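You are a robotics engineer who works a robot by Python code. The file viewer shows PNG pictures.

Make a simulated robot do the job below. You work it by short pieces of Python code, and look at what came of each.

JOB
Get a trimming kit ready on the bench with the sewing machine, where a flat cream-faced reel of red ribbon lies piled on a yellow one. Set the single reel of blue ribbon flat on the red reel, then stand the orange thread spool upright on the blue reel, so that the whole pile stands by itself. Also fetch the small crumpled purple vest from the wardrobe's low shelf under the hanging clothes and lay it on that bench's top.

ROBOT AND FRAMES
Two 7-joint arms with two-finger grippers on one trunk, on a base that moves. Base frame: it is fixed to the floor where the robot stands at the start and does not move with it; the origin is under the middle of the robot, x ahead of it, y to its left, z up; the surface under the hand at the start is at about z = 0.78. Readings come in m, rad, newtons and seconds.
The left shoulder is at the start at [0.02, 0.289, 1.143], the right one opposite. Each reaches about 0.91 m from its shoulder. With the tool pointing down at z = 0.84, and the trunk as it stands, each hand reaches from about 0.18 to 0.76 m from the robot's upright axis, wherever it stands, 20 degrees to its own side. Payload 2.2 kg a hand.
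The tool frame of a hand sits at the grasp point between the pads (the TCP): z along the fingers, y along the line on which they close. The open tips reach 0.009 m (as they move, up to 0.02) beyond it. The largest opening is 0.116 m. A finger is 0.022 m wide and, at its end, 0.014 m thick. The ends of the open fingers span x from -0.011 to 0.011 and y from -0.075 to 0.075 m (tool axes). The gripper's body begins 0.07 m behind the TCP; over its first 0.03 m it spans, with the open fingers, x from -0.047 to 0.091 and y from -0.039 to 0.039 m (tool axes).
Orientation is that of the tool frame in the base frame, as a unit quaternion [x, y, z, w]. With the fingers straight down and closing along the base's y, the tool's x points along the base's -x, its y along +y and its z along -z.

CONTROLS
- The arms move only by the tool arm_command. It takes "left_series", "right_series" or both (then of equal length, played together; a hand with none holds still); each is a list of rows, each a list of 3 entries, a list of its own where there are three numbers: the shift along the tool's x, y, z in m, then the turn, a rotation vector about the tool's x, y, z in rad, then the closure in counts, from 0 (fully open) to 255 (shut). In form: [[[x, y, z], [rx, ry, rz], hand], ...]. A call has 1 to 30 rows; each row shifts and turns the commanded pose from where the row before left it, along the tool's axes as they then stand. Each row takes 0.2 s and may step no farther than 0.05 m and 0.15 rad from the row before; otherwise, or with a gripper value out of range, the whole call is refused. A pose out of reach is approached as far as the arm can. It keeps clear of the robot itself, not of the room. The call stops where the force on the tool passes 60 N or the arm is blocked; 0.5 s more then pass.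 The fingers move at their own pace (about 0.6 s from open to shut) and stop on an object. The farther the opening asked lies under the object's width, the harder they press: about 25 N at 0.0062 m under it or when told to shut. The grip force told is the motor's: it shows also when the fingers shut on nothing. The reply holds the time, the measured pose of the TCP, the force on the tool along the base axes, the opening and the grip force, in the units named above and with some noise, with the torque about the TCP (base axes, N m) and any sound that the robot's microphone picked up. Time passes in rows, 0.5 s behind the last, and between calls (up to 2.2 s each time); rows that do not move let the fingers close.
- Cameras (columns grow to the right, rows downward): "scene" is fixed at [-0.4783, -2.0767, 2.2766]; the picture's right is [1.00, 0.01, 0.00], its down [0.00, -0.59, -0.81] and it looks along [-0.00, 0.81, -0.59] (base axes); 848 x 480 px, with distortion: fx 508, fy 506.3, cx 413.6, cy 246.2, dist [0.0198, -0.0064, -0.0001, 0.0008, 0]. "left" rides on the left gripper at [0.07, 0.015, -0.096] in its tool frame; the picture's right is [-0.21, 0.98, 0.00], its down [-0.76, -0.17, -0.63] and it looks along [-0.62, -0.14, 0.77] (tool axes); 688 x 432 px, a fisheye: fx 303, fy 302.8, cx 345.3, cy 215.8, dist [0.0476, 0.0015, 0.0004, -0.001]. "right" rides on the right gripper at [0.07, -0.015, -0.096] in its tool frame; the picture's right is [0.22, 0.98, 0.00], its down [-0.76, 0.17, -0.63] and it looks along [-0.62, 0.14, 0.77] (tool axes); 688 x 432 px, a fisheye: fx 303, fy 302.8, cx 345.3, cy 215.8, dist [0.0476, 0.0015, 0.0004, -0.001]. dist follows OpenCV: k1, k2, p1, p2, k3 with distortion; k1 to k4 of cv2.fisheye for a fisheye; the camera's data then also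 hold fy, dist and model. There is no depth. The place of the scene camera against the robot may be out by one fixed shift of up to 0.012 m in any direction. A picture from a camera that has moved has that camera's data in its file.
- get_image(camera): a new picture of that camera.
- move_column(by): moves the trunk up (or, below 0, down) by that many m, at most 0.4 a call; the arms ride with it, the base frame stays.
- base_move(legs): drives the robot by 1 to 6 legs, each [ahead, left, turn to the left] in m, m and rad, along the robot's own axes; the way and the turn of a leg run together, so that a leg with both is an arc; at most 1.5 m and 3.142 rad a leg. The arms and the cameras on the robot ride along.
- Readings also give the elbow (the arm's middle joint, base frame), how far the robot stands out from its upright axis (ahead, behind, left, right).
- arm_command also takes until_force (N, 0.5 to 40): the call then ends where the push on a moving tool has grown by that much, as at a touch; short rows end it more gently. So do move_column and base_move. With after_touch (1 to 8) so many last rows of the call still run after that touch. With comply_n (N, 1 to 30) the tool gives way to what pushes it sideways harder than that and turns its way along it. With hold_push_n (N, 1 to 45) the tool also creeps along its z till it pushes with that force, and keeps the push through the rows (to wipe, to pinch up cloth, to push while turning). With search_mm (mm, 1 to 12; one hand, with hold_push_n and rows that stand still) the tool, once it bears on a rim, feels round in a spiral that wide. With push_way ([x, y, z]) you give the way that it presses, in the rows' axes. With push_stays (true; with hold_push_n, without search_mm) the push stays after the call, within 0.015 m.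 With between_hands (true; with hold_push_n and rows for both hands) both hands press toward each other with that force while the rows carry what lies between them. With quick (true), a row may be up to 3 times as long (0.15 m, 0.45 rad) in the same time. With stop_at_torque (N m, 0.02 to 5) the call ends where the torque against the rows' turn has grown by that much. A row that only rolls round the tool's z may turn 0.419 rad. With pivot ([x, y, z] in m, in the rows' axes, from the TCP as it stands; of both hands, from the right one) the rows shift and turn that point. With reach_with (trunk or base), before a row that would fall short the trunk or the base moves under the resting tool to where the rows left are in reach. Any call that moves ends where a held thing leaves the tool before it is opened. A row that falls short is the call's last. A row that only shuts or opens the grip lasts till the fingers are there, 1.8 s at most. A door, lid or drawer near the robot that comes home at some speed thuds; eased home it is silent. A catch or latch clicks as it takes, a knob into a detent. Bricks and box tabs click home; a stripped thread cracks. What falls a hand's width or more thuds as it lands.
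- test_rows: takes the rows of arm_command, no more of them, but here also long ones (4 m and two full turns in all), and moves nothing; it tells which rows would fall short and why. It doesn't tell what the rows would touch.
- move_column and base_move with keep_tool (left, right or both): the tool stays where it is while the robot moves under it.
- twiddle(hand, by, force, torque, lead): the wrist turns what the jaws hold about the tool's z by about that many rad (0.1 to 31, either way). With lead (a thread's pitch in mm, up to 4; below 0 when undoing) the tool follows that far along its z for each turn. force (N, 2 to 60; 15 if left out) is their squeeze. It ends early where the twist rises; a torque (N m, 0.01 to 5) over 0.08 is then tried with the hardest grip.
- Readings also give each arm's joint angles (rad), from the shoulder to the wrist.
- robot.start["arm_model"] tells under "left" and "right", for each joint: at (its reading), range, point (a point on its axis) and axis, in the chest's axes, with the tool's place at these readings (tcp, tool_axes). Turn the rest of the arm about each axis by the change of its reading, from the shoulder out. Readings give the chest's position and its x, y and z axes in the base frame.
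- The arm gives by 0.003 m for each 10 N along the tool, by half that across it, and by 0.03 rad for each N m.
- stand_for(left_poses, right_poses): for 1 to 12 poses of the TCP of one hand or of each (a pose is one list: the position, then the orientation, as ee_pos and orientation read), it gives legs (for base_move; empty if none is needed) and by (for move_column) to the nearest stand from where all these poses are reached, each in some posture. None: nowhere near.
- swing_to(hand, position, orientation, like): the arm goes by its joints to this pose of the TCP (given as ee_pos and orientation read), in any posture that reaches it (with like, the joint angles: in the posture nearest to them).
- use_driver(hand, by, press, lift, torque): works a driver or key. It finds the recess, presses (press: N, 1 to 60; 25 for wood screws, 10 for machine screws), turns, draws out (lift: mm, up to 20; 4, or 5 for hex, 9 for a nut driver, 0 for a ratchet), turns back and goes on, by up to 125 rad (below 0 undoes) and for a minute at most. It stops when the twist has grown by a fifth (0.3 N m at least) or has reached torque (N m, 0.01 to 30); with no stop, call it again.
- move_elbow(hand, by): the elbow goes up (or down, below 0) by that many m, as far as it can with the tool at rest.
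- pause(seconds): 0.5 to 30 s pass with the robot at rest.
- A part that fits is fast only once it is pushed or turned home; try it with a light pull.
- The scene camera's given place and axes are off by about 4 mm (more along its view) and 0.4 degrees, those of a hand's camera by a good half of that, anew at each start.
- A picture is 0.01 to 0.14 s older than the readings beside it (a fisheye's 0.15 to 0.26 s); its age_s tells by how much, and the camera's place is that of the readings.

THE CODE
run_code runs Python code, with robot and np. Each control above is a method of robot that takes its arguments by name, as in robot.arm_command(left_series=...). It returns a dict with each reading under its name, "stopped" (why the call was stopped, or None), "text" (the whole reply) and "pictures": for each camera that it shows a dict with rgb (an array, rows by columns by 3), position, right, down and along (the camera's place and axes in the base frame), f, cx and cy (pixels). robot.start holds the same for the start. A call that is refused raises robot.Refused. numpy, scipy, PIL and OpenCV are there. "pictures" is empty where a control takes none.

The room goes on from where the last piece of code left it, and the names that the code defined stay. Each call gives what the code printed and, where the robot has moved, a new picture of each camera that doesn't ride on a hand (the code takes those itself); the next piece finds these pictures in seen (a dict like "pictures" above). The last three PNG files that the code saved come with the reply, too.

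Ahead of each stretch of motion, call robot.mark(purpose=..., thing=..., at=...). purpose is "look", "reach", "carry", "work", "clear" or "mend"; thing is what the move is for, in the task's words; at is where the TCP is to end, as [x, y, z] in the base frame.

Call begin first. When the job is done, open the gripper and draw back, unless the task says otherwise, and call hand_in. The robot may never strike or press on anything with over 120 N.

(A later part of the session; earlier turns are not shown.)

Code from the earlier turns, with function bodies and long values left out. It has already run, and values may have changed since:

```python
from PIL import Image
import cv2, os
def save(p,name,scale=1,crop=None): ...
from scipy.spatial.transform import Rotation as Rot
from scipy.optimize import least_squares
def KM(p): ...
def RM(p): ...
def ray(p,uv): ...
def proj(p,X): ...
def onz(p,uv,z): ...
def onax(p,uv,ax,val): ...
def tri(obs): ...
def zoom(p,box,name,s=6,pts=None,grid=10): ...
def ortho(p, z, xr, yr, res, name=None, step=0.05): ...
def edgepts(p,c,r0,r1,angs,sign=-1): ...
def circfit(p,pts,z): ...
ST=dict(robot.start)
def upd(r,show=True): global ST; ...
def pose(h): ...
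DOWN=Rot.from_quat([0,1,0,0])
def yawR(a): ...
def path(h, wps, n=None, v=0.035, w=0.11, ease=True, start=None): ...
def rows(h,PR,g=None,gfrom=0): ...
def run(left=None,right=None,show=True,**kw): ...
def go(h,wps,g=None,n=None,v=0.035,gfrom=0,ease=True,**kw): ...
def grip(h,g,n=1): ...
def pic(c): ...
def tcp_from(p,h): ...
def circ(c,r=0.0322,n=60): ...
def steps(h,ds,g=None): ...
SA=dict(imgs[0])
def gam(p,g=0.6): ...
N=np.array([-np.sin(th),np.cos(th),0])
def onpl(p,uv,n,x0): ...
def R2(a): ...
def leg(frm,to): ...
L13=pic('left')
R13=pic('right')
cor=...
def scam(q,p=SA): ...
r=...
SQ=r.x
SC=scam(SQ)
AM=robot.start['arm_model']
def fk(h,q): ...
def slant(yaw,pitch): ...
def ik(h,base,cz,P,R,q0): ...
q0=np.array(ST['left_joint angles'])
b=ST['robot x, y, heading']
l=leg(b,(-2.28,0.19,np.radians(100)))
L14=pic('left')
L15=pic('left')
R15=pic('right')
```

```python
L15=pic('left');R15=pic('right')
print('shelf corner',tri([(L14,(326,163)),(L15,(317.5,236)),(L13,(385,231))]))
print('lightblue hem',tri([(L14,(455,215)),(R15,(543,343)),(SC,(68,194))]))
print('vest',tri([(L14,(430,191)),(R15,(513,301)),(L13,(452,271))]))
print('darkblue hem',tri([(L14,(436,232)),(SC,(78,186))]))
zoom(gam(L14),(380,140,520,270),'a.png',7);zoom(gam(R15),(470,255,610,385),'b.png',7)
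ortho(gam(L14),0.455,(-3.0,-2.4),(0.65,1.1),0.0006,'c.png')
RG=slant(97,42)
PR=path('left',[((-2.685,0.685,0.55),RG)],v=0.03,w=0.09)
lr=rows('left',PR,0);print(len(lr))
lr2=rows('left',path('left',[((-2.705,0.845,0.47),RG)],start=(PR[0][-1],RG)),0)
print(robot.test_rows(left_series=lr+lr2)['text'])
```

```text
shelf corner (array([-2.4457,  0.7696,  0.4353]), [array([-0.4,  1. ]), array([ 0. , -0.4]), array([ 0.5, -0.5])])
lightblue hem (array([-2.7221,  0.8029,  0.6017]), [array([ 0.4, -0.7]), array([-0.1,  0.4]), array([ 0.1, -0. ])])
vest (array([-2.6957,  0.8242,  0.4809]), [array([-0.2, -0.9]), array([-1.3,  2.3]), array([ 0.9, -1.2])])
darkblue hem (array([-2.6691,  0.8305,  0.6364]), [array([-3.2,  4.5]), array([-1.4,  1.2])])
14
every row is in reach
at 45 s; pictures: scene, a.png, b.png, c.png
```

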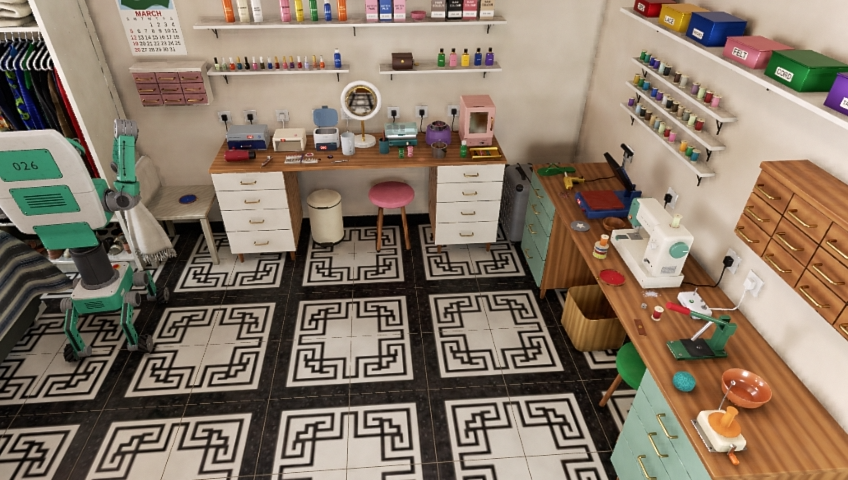

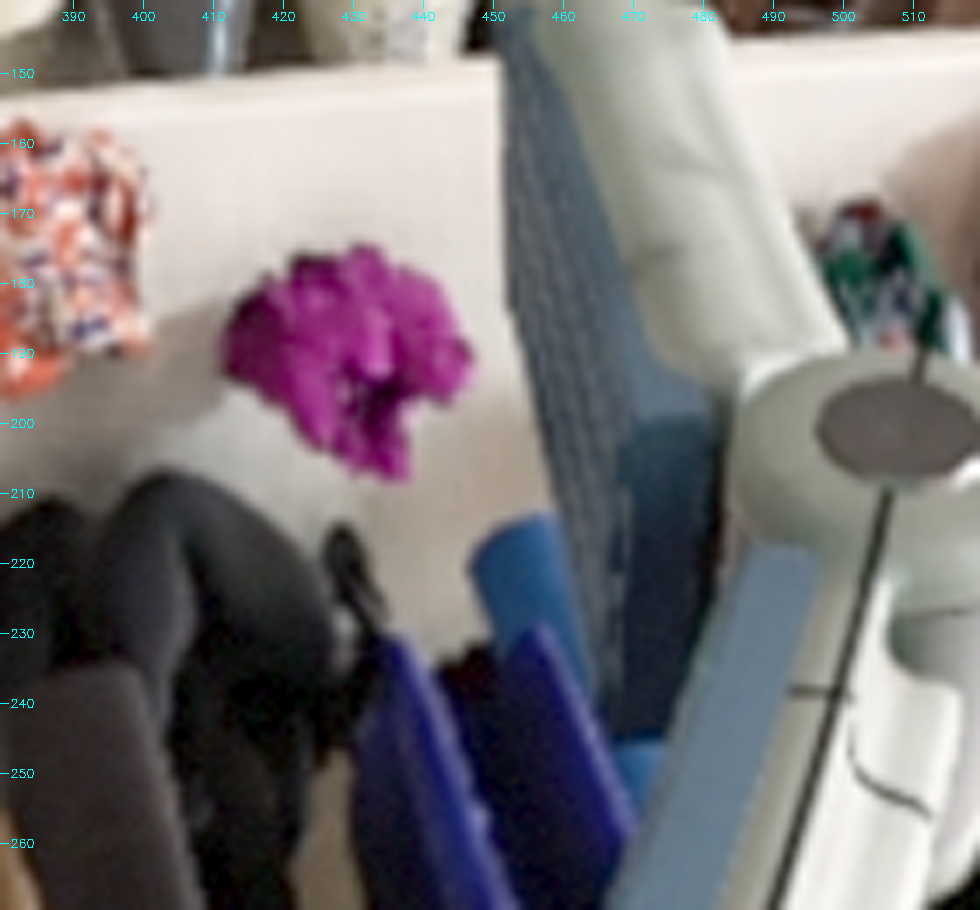

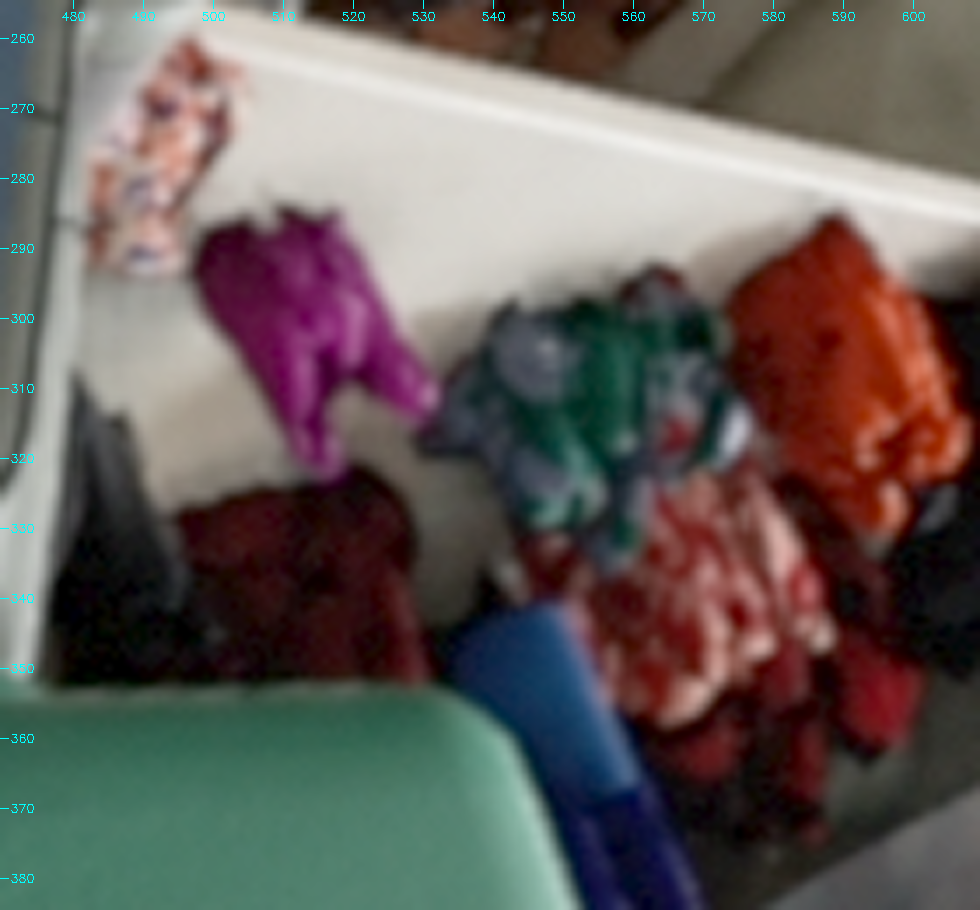

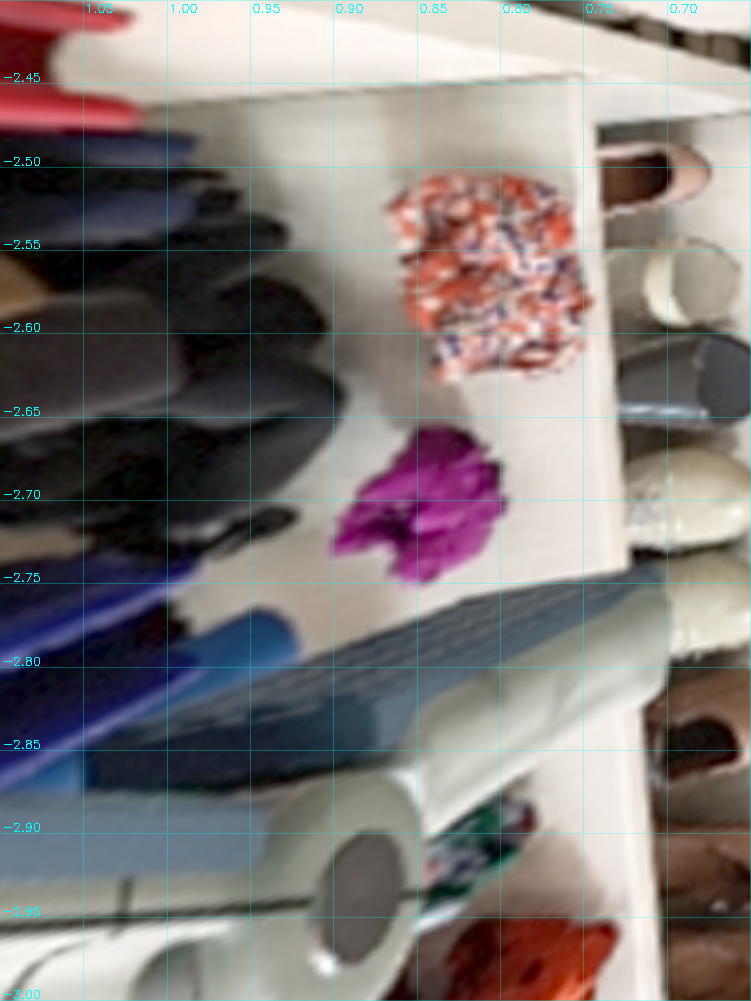

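```python
robot.mark(purpose='reach',thing='small crumpled purple vest',at=[-2.70,0.835,0.468])
run(left=rows('left',path('left',[((-2.684,0.70,0.535),RG)],v=0.03,w=0.09),0))
print(ST['left_elbow'],ST['left_joint angles'])
L16=pic('left');R16=pic('right');save(gam(L16,0.8),'l.png',2);save(gam(R16,0.8),'r.png',2)
```

```text
stopped: None t 49.4
left [-2.682, 0.7011, 0.5348] [0.684, -0.607, -0.303, -0.268] F [-0.4, 0.7, -0.2] open 0.1139 grip 0.1
right [-2.1378, 0.5152, 0.7519] [0.764, -0.645, 0.001, 0.001] F [-0.5, -0.5, 0.4] open 0.0647 grip 0.0
base [-2.2871, 0.1896, 1.739] chest [-2.2866, 0.1912, 0.8927] out [0.591, 0.311, 0.643, 0.422]
[-2.8825, 0.3253, 0.8006] [1.19, 0.956, 1.421, 1.922, -2.857, -0.923, 1.459]
at 49 s; pictures: scene, l.png, r.png
```

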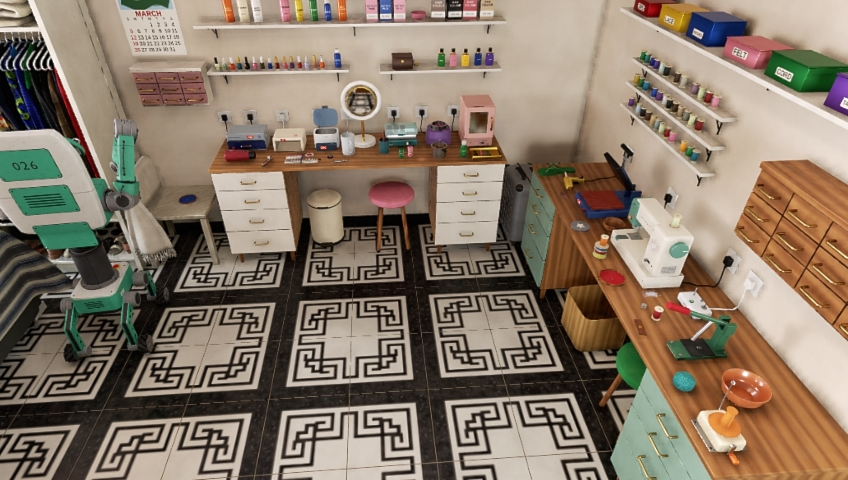

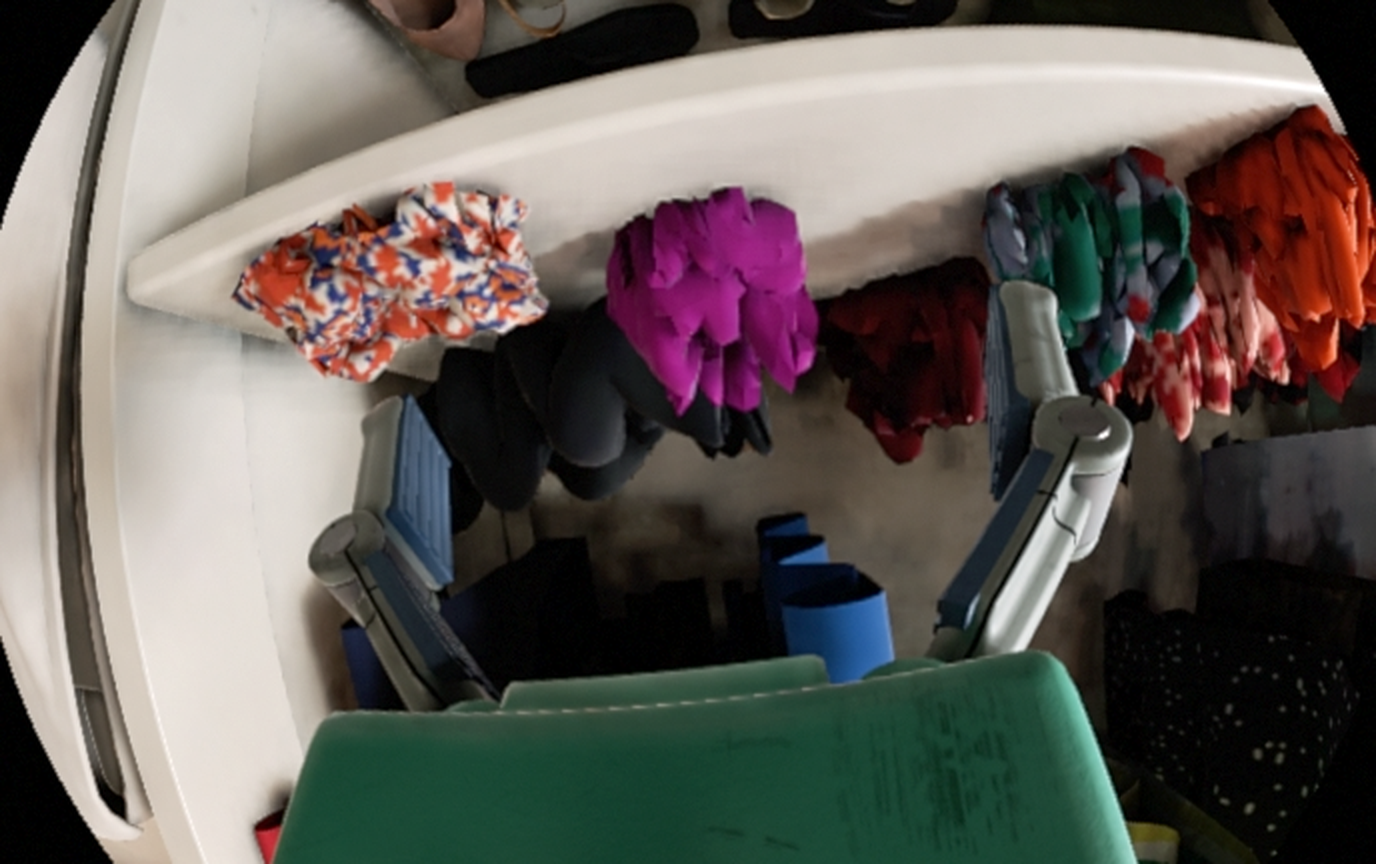

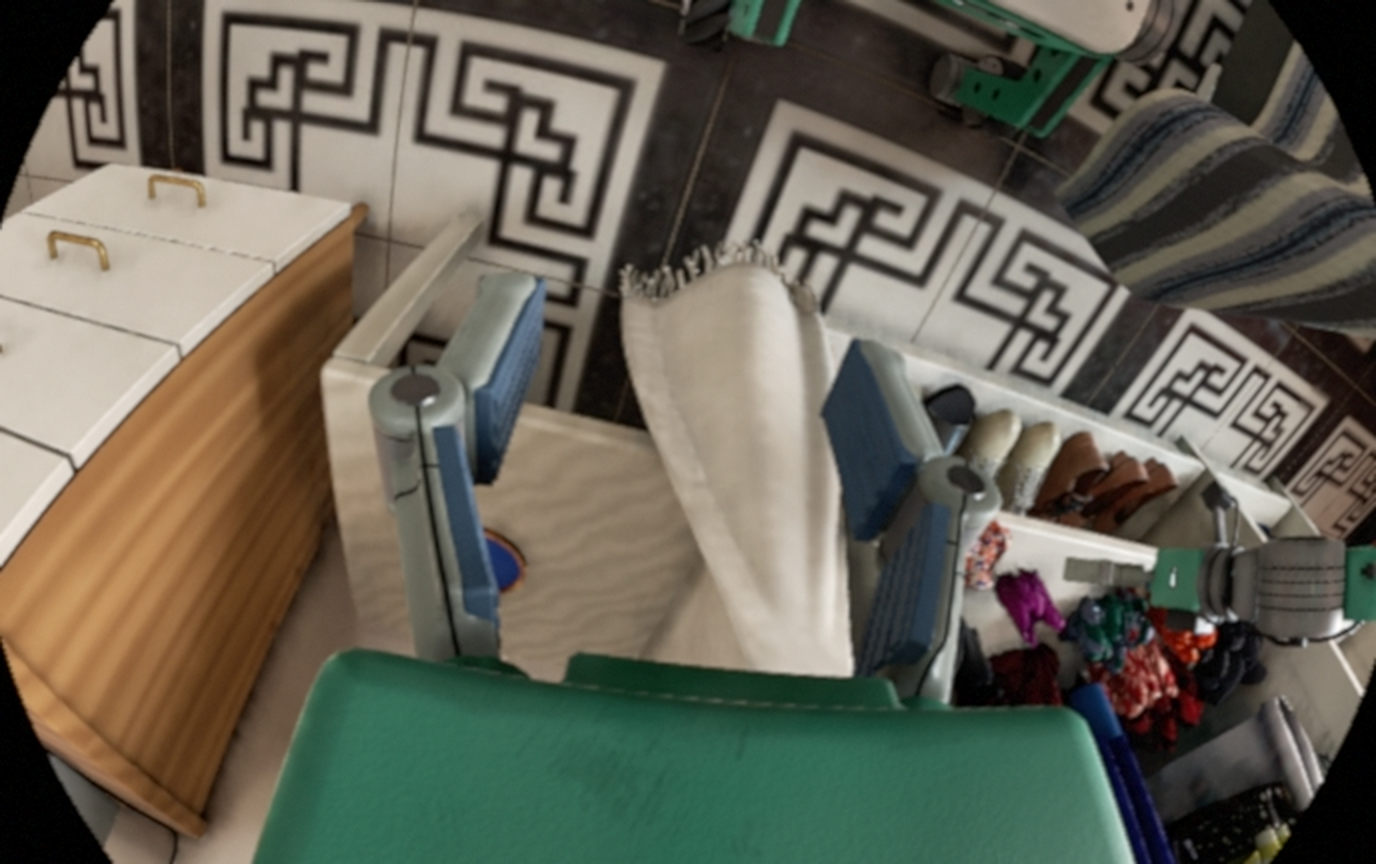

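```python
L16=pic('left');R16=pic('right')
def pmask(p):
    a=p['rgb'].astype(int);m=((a[...,0]-a[...,1]>22)&(a[...,2]-a[...,1]>15)).astype(np.uint8)
    return cv2.morphologyEx(m,cv2.MORPH_CLOSE,np.ones((3,3),np.uint8))
g=np.mgrid[-2.78:-2.63:0.003,0.77:0.93:0.003,0.438:0.55:0.003].reshape(3,-1).T
ok=np.ones(len(g),bool)
for p in (L14,R16,L16,L13):
    uv=np.round(proj(p,g)).astype(int);m=pmask(p)
    if p is not L16: m=cv2.dilate(m,np.ones((3,3),np.uint8))
    ok&=m[uv[:,1],uv[:,0]]>0
V=g[ok];print(len(V),V.mean(0),V.min(0),V.max(0))
for yaw in (80,90,97,105,115,125):
    u=np.array([-np.sin(np.radians(yaw)),np.cos(np.radians(yaw)),0]);s=(V-V.mean(0))@u;print(yaw,s.min().round(3),s.max().round(3))
for z in np.arange(0.44,0.53,0.015):
    W=V[abs(V[:,2]-z)<0.004]
    if len(W): print(round(z,3),W.min(0)[:2],W.max(0)[:2],len(W))
print('shelf edge')
for uv in [(200,83),(300,57),(400,40)]:
    print(onz(L16,uv,0.437),onz(L16,uv,0.44))
print([onz(L14,uv,0.437) for uv in [(400,154),(430,151.5),(448,150)]])
print('hem',tri([(L16,(420,301)),(L14,(455,214.5)),(R16,(544,342))]))
print('floral left',tri([(L16,(274,155)),(L14,(401,188))]),tri([(L16,(263,103)),(L14,(398,163))]))
p,R=pose('left');ty=R.apply([0,1,0])
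for uv in [(532,279),(532,290),(579,274),(576,305),(602,243),(610,242),(617,252),(606,307),(628,314),(645,320),(670,318),(645,269)]:
    print(uv,R.inv().apply(onpl(R16,uv,ty,p)-p))
zoom(gam(R16),(480,220,688,370),'a.png',6)
im=np.zeros((54,50,3),np.uint8)
for v in V[np.argsort(V[:,2])]: im[53-int(round((v[1]-0.77)/.003)),int(round((v[0]+2.78)/.003))]=int(60+195*(v[2]-0.438)/0.09) if v[2]<0.528 else 255
Image.fromarray(im).resize((500,540),0).save('b.png')
```

```text
10654 [-2.7023  0.8201  0.4804] [-2.75   0.77   0.438] [-2.654  0.881  0.531]
80 -0.05 0.058
90 -0.048 0.048
97 -0.048 0.04
105 -0.046 0.034
115 -0.043 0.033
125 -0.038 0.032
0.44 [-2.75   0.812] [-2.696  0.881] 389
0.455 [-2.747  0.797] [-2.678  0.872] 700
0.47 [-2.741  0.782] [-2.657  0.866] 1381
0.485 [-2.738  0.776] [-2.657  0.863] 1452
0.5 [-2.735  0.77 ] [-2.663  0.86 ] 785
0.515 [-2.726  0.77 ] [-2.669  0.848] 702
0.53 [-2.705  0.77 ] [-2.675  0.83 ] 65
shelf edge
[-2.6003  0.7475  0.437 ] [-2.6025  0.743   0.44  ]
[-2.6681  0.7454  0.437 ] [-2.6685  0.741   0.44  ]
[-2.7304  0.7421  0.437 ] [-2.7291  0.7378  0.44  ]
[array([-2.6242,  0.7479,  0.437 ]), array([-2.6969,  0.7422,  0.437 ]), array([-2.7415,  0.7383,  0.437 ])]
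hem (array([-2.7213,  0.7991,  0.6029]), [array([-2.8, -2.4]), array([ 0.5, -1.2]), array([0.3, 1.6])])
floral left (array([-2.6269,  0.8222,  0.473 ]), [array([-1.7, -0.5]), array([0.5, 0.3])]) (array([-2.6273,  0.7736,  0.4443]), [array([-11.7,  -3.8]), array([3.2, 1.9])])
(532, 279) [0.0194 0.     0.0723]
(532, 290) [-0.0053 -0.      0.0679]
(579, 274) [ 0.0335 -0.     -0.0584]
(576, 305) [-0.0261 -0.     -0.0595]
(602, 243) [ 0.0909  0.     -0.1081]
(610, 242) [ 0.0915 -0.     -0.126 ]
(617, 252) [ 0.0727  0.     -0.1419]
(606, 307) [-0.0237 -0.     -0.1283]
(628, 314) [-0.0315  0.     -0.1748]
(645, 320) [-0.0381 -0.     -0.2083]
(670, 318) [-0.0313 -0.     -0.2519]
(645, 269) [ 0.0424  0.     -0.1996]
at 49 s; pictures: a.png, b.png
```

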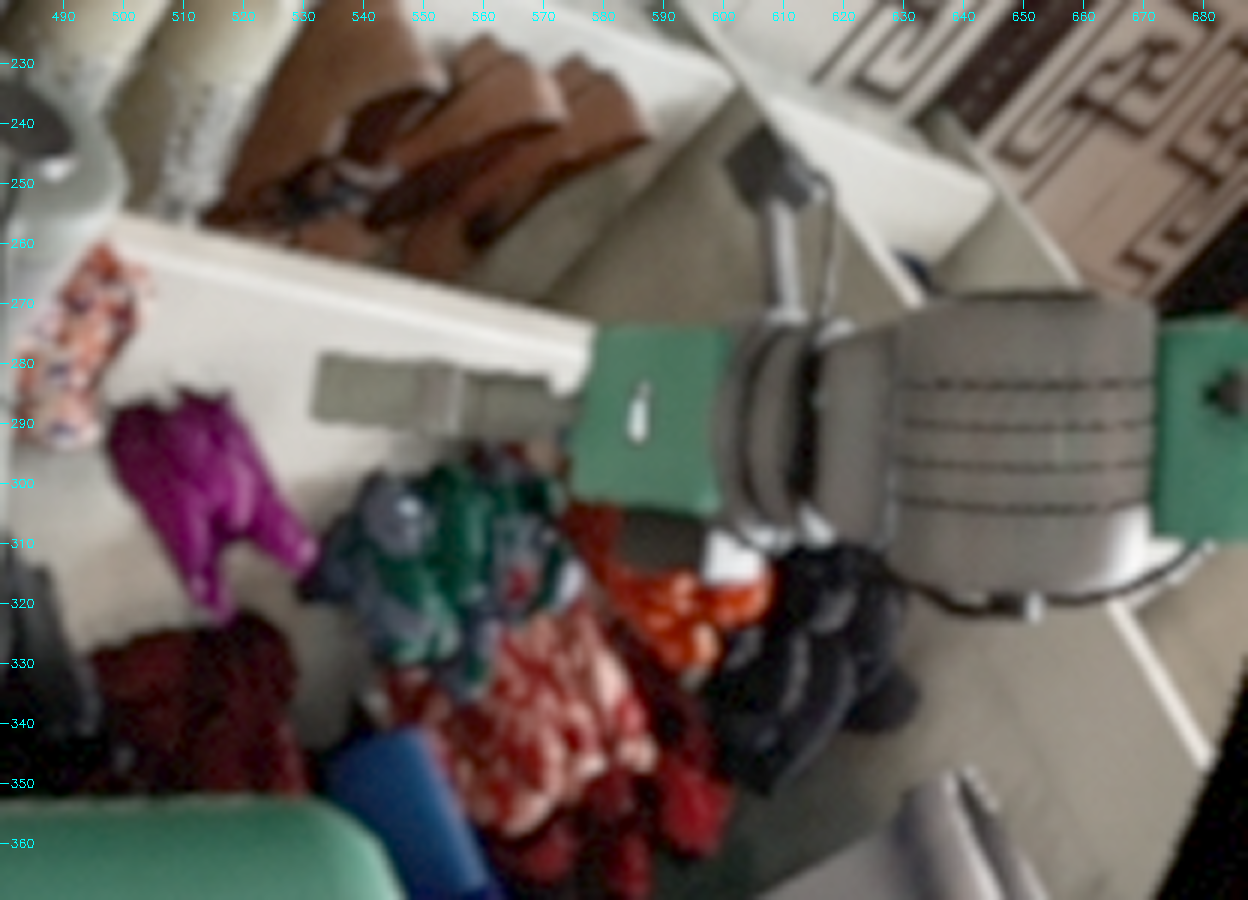

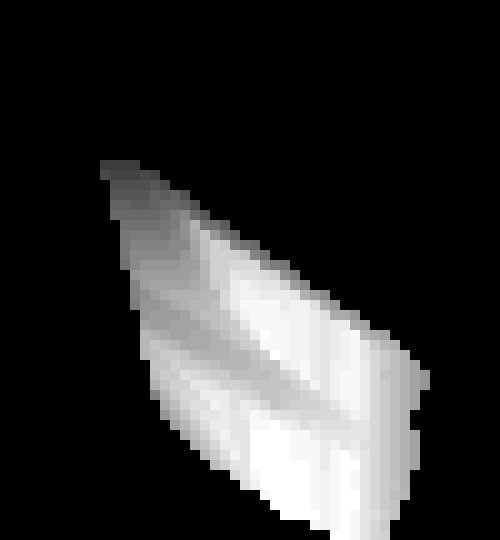

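```python
print(L16['position'])
print('L16 foot',[onz(L16,uv,0.438) for uv in [(312,117),(335,99),(366,93),(383,98),(397,106)]])
print('L14 foot',[onz(L14,uv,0.438) for uv in [(411,189),(417,179),(431,174.5),(441,180)]])
print('R16 foot',[onz(R16,uv,0.438) for uv in [(497,293),(501,286),(510,284),(518,285)]])
print('peak R',tri([(L16,(340,207)),(L14,(425,203)),(R16,(516,321))]))
print('peak M',tri([(L16,(372,205)),(L14,(435,207)),(R16,(516,321))]))
print('peak L',tri([(L16,(394,195)),(L14,(443,196)),(R16,(530,313))]))
for y in (0.82,0.835,0.85): print(y,onax(L16,(303,145),1,y),onax(L16,(409,160),1,y),onax(L16,(399,112),1,y))
G=np.array([-2.699,0.828,0.472]);RG2=slant(99,40)
fp=np.array([[x,y,z] for x in(-.011,.011) for y in(-.072,-.057,.057,.072) for z in np.linspace(-0.03,0.009,6)]+[[0,0,0]])
W=G+RG2.apply(fp)
zoom(gam(L16),(230,50,490,240),'a.png',4,proj(L16,W));zoom(gam(L14),(380,140,490,250),'b.png',7,proj(L14,W))
for nm,t in [('cam',(0.091,0.015,-0.09)),('cam2',(0.1,0.015,-0.11)),('box',(0.091,0,-0.07)),('top1',(-0.047,0,-0.07)),('top2',(-0.047,0,-0.115)),('wrist',(-0.04,0,-0.2)),('tip',(0.011,0,0.02))]: print(nm,G+RG2.apply(t))
```

```text
[-2.6828  0.582   0.5481]
L16 foot [array([-2.6628,  0.8424,  0.438 ]), array([-2.6858,  0.8128,  0.438 ]), array([-2.7115,  0.8104,  0.438 ]), array([-2.7269,  0.8248,  0.438 ]), array([-2.7424,  0.8469,  0.438 ])]
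L14 foot [array([-2.6584,  0.8492,  0.438 ]), array([-2.6714,  0.8191,  0.438 ]), array([-2.7063,  0.8066,  0.438 ]), array([-2.7349,  0.8235,  0.438 ])]
R16 foot [array([-2.6795,  0.842 ,  0.438 ]), array([-2.6691,  0.816 ,  0.438 ]), array([-2.6887,  0.8022,  0.438 ]), array([-2.7156,  0.7984,  0.438 ])]
peak R (array([-2.6761,  0.8223,  0.5305]), [array([1.5, 5.9]), array([ 1.3, -1. ]), array([-2. , -1.2])])
peak M (array([-2.7012,  0.8376,  0.5255]), [array([-1.5, -1.4]), array([ 0.5, -1.4]), array([-0.4,  1.8])])
peak L (array([-2.7164,  0.8049,  0.524 ]), [array([-1.3, -0.9]), array([ 0.6, -2.3]), array([-1. ,  2.3])])
0.82 [-2.6538  0.82    0.4705] [-2.7369  0.82    0.497 ] [-2.7369  0.82    0.4548]
0.835 [-2.652   0.835   0.4656] [-2.7403  0.835   0.4938] [-2.7403  0.835   0.4489]
0.85 [-2.6502  0.85    0.4607] [-2.7437  0.85    0.4906] [-2.7438  0.85    0.4431]
cam [-2.6939  0.6998  0.4601]
cam2 [-2.6906  0.6789  0.4661]
box [-2.6815  0.7173  0.4473]
top1 [-2.6953  0.8049  0.553 ]
top2 [-2.6899  0.7708  0.5819]
wrist [-2.6791  0.7021  0.6312]
tip [-2.7003  0.8361  0.4507]
at 49 s; pictures: a.png, b.png
```

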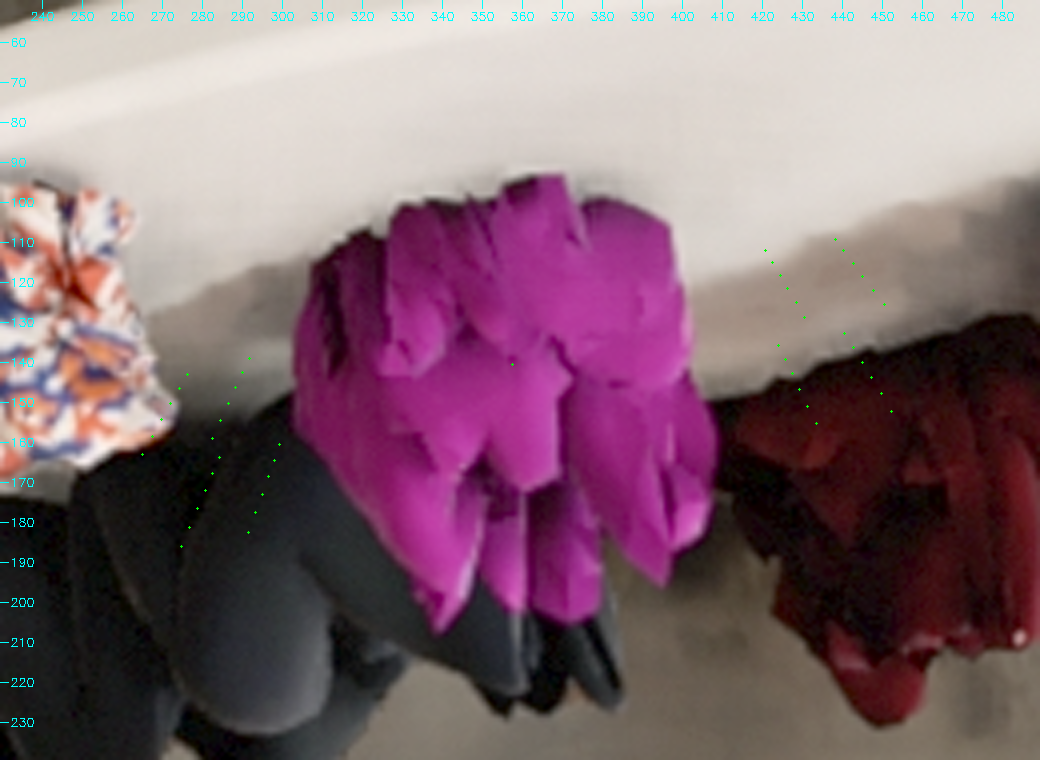

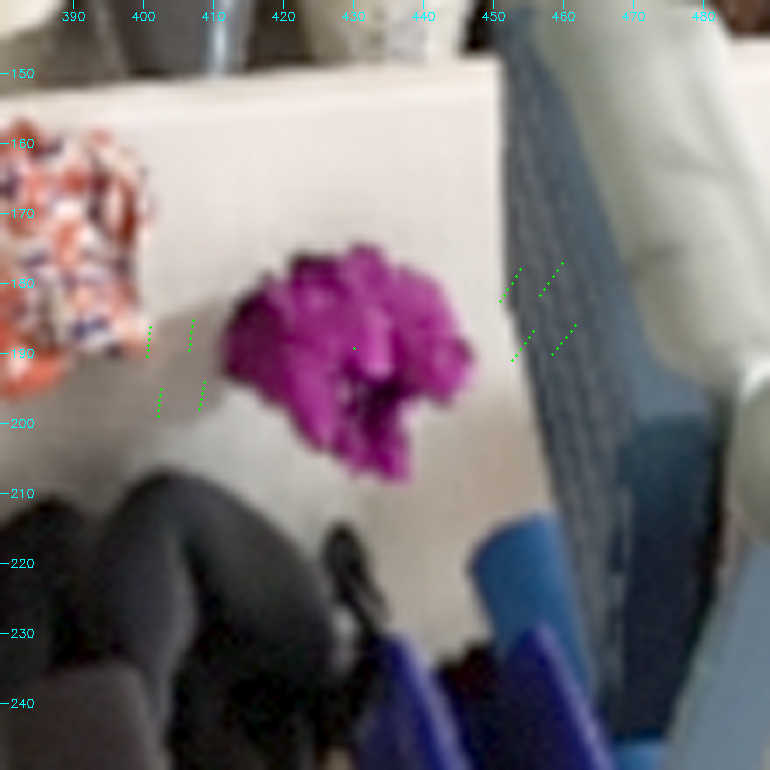

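```python
RG2=slant(97,40)
robot.mark(purpose='reach',thing='small crumpled purple vest',at=[-2.701,0.833,0.474])
lr=rows('left',path('left',[((-2.694,0.775,0.503),RG2),((-2.7005,0.833,0.474),RG2)],v=0.02),14)
print(robot.test_rows(left_series=lr)['text'])
run(left=lr)
print(ST['left_elbow'],ST['left_joint angles'])
L17=pic('left');R17=pic('right');save(gam(L17,0.8),'l.png',2);zoom(gam(R17),(460,220,688,370),'r.png',5)
```

```text
every row is in reach
stopped: None t 51.8
left [-2.7011, 0.8333, 0.4768] [0.678, -0.6, -0.318, -0.282] F [0.0, -0.1, 0.7] open 0.108 grip 0.0
right [-2.1378, 0.5152, 0.7519] [0.764, -0.645, 0.001, 0.0] F [0.1, 0.4, -0.4] open 0.0647 grip 0.0
base [-2.2871, 0.1896, 1.739] chest [-2.285, 0.1908, 0.891] out [0.726, 0.311, 0.558, 0.423]
[-2.812, 0.3901, 0.7442] [1.07, 0.658, 1.59, 1.3, -2.798, -0.637, 1.251]
at 52 s; pictures: scene, l.png, r.png
```

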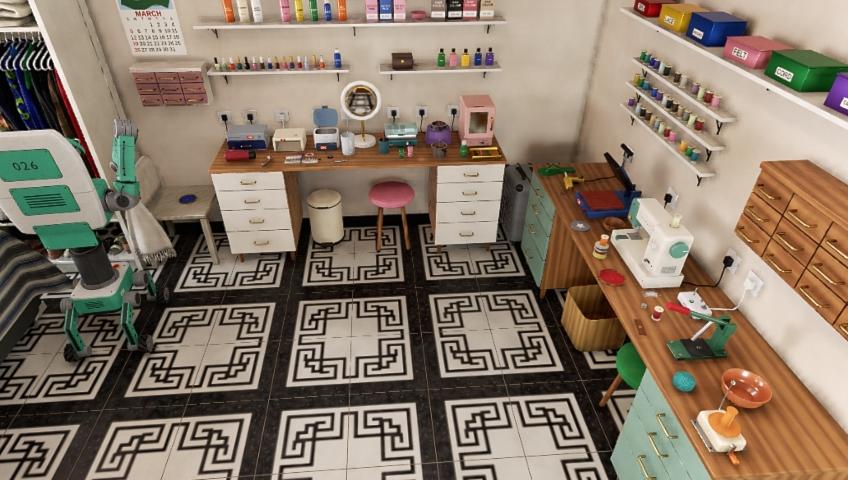

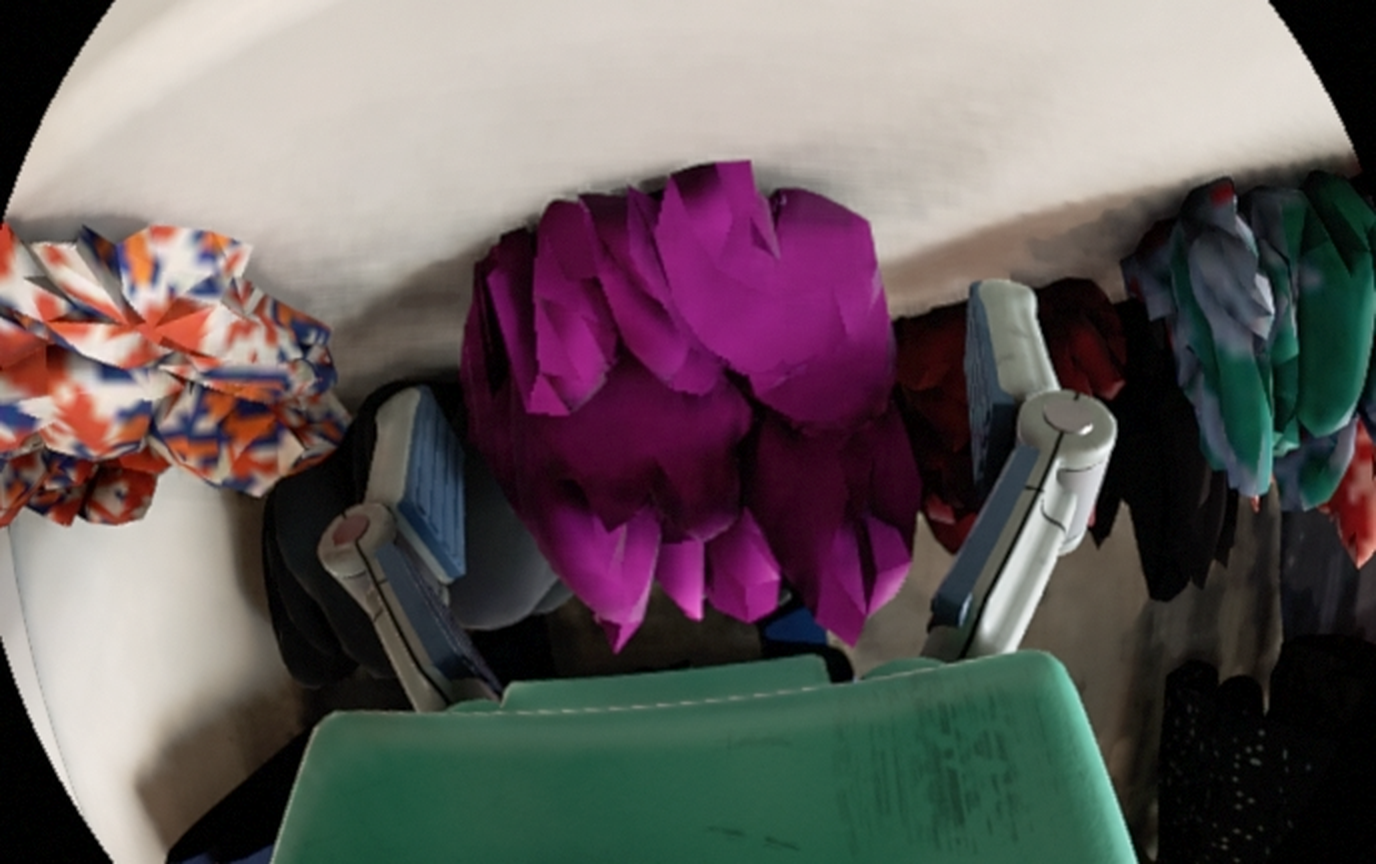

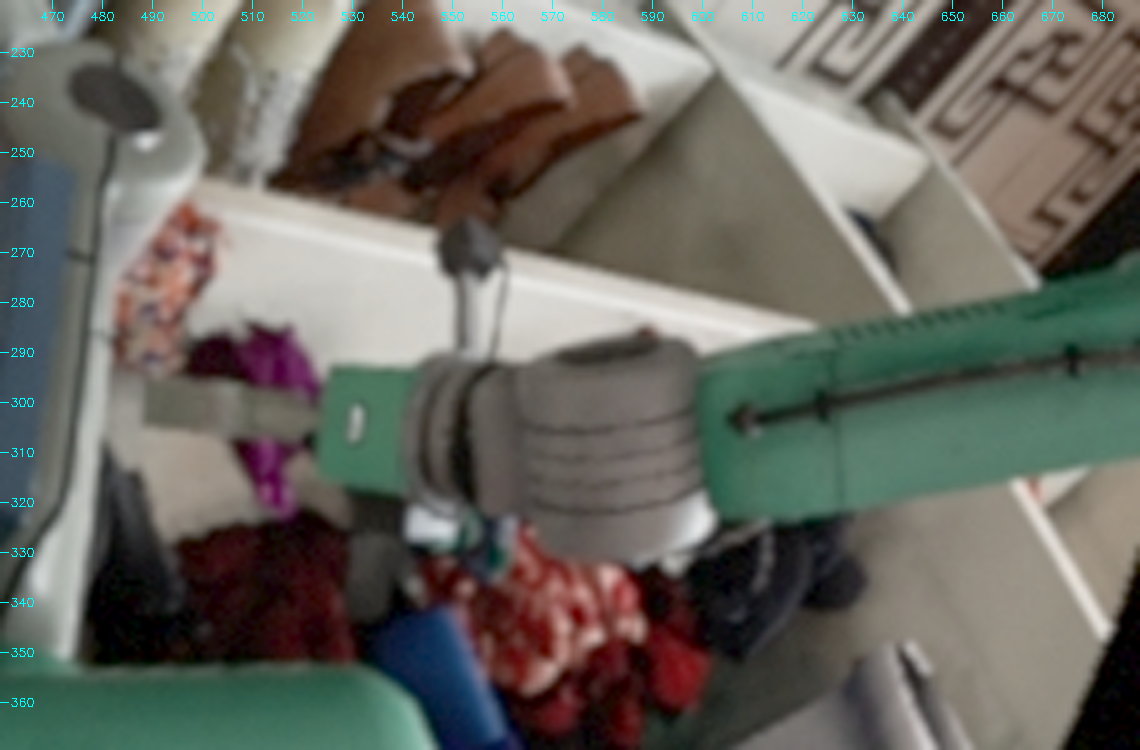

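```python
grip('left',255)
L18=pic('left');R18=pic('right');save(gam(L18,0.8),'l.png',2);zoom(gam(R18),(460,220,688,370),'r.png',5)
```

```text
stopped: None t 53.9
left [-2.701, 0.8332, 0.4767] [0.678, -0.6, -0.317, -0.281] F [0.3, 0.2, -0.4] open 0.0483 grip 6.6
right [-2.1377, 0.5152, 0.7519] [0.764, -0.645, 0.001, 0.001] F [0.0, 0.2, -0.7] open 0.0647 grip 0.0
base [-2.2871, 0.1896, 1.739] chest [-2.285, 0.1908, 0.891] out [0.732, 0.311, 0.558, 0.424]
at 54 s; pictures: scene, l.png, r.png
```

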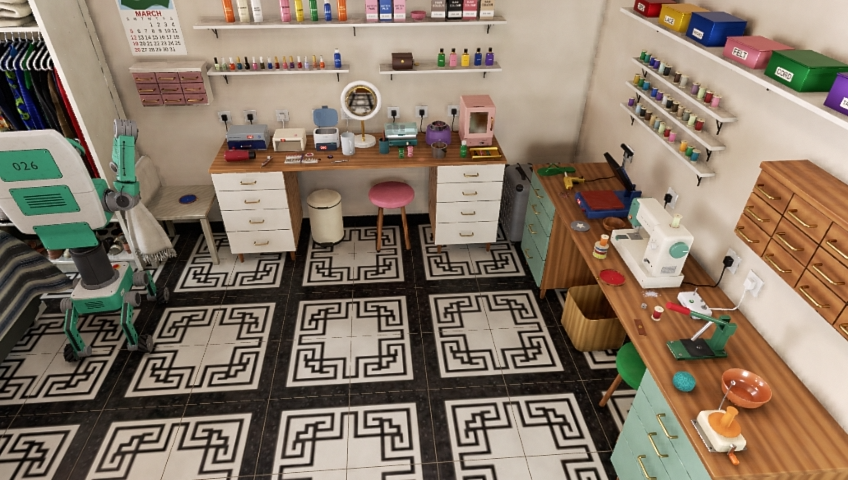

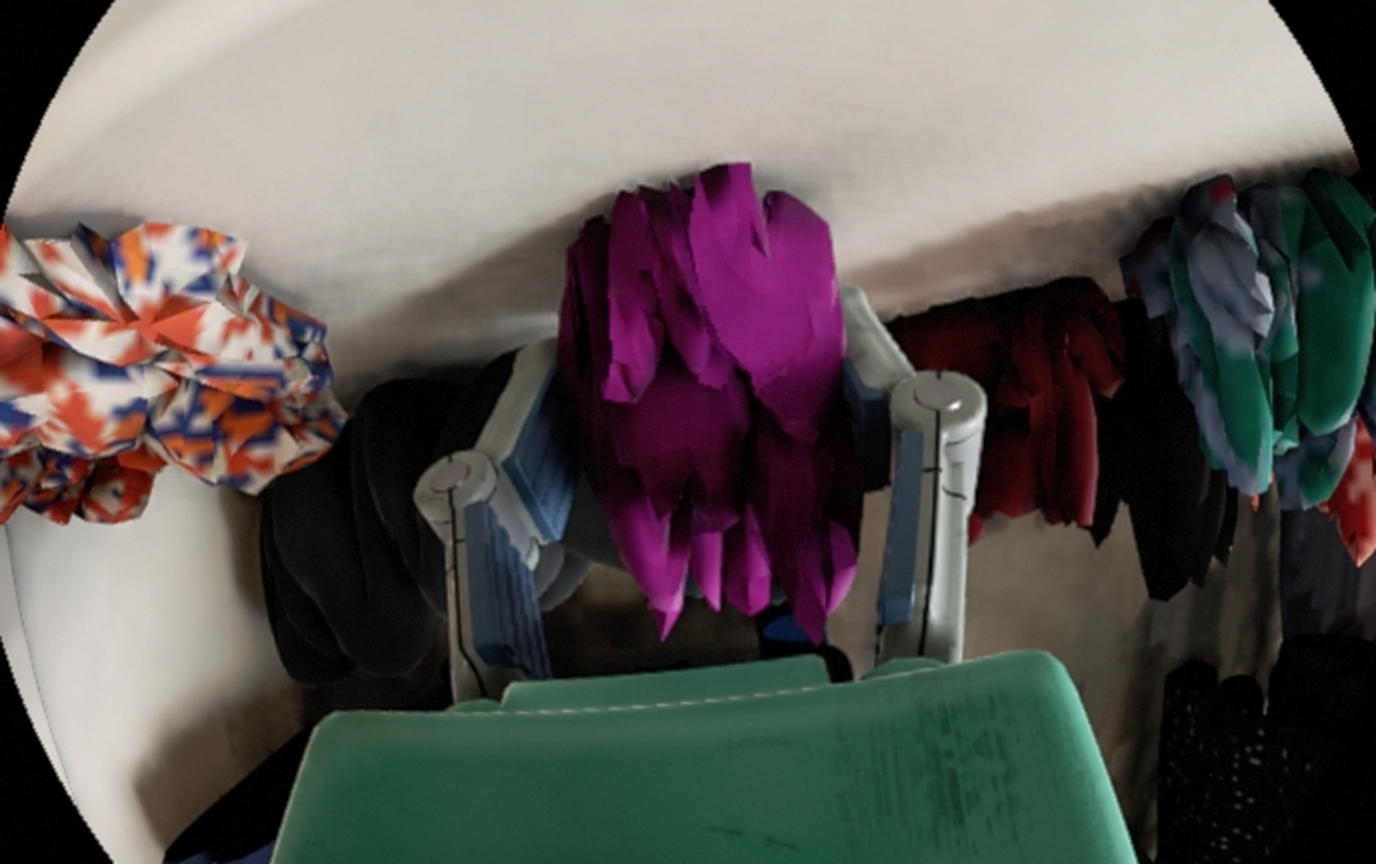

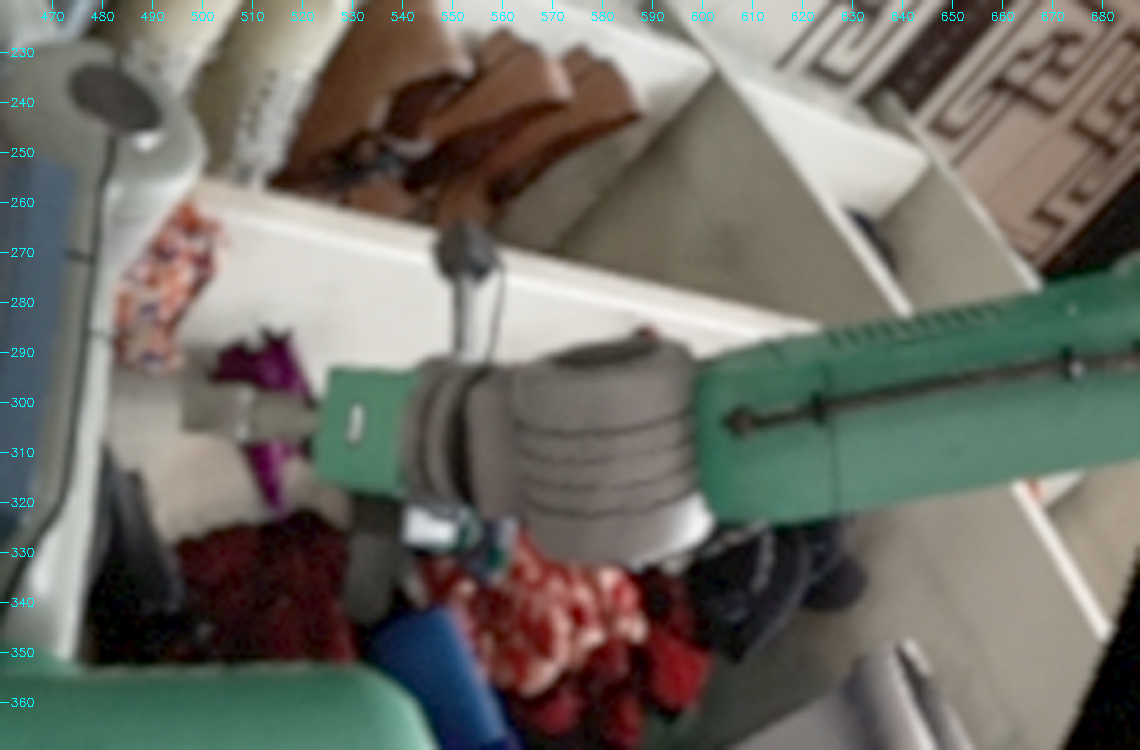

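```python
def sim(h,PR):
    q=np.array(ST[h+'_joint angles']);b=ST['robot x, y, heading'];rg=np.array(AM[h]['range'])
    for P,R in zip(*PR):
        q,e,pts=ik(h,b,ST['chest position'][2],P,R,np.clip(q,rg[:,0]+1e-4,rg[:,1]-1e-4));print(P,q.round(2),round(e,3),pts[3])
PR=path('left',[((-2.699,0.818,0.493),None),((-2.688,0.745,0.52),None),((-2.60,0.665,0.585),None)],v=0.026)
sim('left',PR);lr=rows('left',PR);print(robot.test_rows(left_series=lr)['text'])
print('bed top',tri([(R13,(598,256)),(L13,(618,172))]),onpl(SC,(0,230),N,(-2.85,0.2,0)))
save(gam(pic('left'),0.8),'l.png',1.5)
```

```text
[-2.701   0.8332  0.4767] [ 1.07  0.64  1.58  1.28 -2.79 -0.63  1.25] 0.0 [-2.8113  0.3938  0.7439]
[-2.7     0.8253  0.4865] [ 1.08  0.67  1.59  1.34 -2.79 -0.67  1.25] 0.0 [-2.8198  0.388   0.7485]
[-2.6984  0.8131  0.4959] [ 1.08  0.71  1.59  1.42 -2.8  -0.7   1.27] 0.0 [-2.8298  0.3795  0.7527]
[-2.6963  0.795   0.5034] [ 1.07  0.76  1.6   1.51 -2.82 -0.75  1.29] 0.0 [-2.8415  0.3674  0.7558]
[-2.6935  0.7727  0.51  ] [ 1.06  0.81  1.6   1.61 -2.85 -0.8   1.32] 0.0 [-2.8536  0.3531  0.7585]
[-2.6895  0.7507  0.5173] [ 0.96  0.85  1.73  1.71 -2.86 -0.86  1.26] 0.006 [-2.8613  0.3308  0.7446]
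[-2.6831  0.7325  0.527 ] [ 0.89  0.88  1.82  1.79 -2.86 -0.92  1.22] 0.018 [-2.8661  0.3153  0.7367]
[-2.6724  0.7155  0.5376] [ 0.92  0.9   1.77  1.88 -2.86 -0.97  1.26] 0.031 [-2.8727  0.3127  0.7469]
[-2.6583  0.7003  0.5485] [ 1.05  0.92  1.61  1.95 -2.86 -1.01  1.37] 0.042 [-2.8786  0.3222  0.7717]
[-2.6424  0.6875  0.5593] [ 1.24  0.91  1.39  2.02 -2.86 -1.05  1.52] 0.045 [-2.8792  0.3417  0.8069]
[-2.6263  0.6773  0.5694] [ 1.44  0.86  1.16  2.07 -2.86 -1.09  1.69] 0.037 [-2.8717  0.366   0.8453]
[-2.6116  0.6699  0.5782] [ 1.58  0.79  1.    2.12 -2.86 -1.11  1.83] 0.02 [-2.8586  0.3877  0.8775]
[-2.6    0.665  0.585] [ 1.63  0.75  0.94  2.14 -2.86 -1.14  1.89] 0.003 [-2.8499  0.3983  0.8903]
left hand would fall short: row 5, 7, 9 (row 5: joint 5 at its end (1 is at the shoulder); short by 0.008 m and 0.0 rad; another posture of the arm reaches the last pose; with reach_with the robot looks for a place from which the rows are in reach)
bed top (array([-2.9294,  0.3074,  0.5265]), [array([-0.4,  3.8]), array([-1.2, -5.1])]) [-2.7154  0.211   0.7204]
at 54 s; pictures: scene, l.png
```

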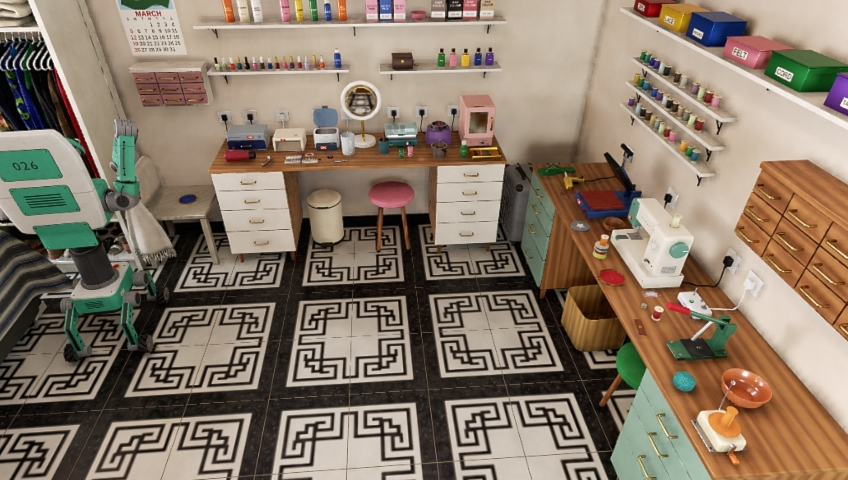

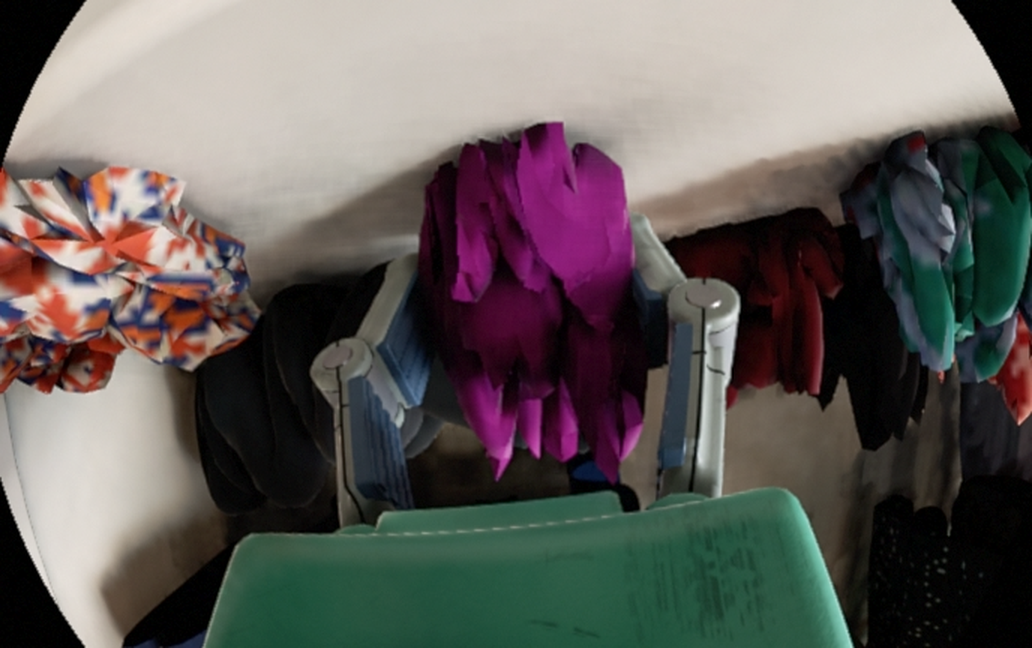

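```python
PR=path('left',[((-2.699,0.818,0.492),slant(97,40.5)),((-2.688,0.745,0.52),slant(97,47)),((-2.59,0.64,0.60),slant(99,60))],v=0.026,w=0.07)
lr=rows('left',PR);t=robot.test_rows(left_series=lr)['text'];print(t)
if t.startswith('every row'):
    robot.mark(purpose='carry',thing='small crumpled purple vest',at=[0.447,-0.405,0.816])
    run(left=lr);print(ST['left_elbow'],ST['left_joint angles'],ST['trunk travel left (down, up)'])
    L19=pic('left');R19=pic('right');save(gam(L19,0.8),'l.png',1.5);save(gam(R19,0.8),'r.png',1.5)
```

```text
every row is in reach
stopped: None t 57.1
left [-2.5915, 0.6403, 0.5984] [0.735, -0.627, -0.197, -0.168] F [0.5, 0.7, -0.5] open 0.0371 grip 23.1
right [-2.1378, 0.5153, 0.7519] [0.764, -0.645, 0.001, 0.001] F [-0.7, 0.1, -0.3] open 0.0647 grip 0.0
base [-2.2871, 0.1896, 1.739] chest [-2.2849, 0.1904, 0.8913] out [0.518, 0.311, 0.608, 0.423]
[-2.8596, 0.3651, 0.8127] [1.243, 0.845, 1.609, 2.138, -2.381, -1.381, 1.351] [-0.036, 0.454]
at 57 s; pictures: scene, l.png, r.png
```

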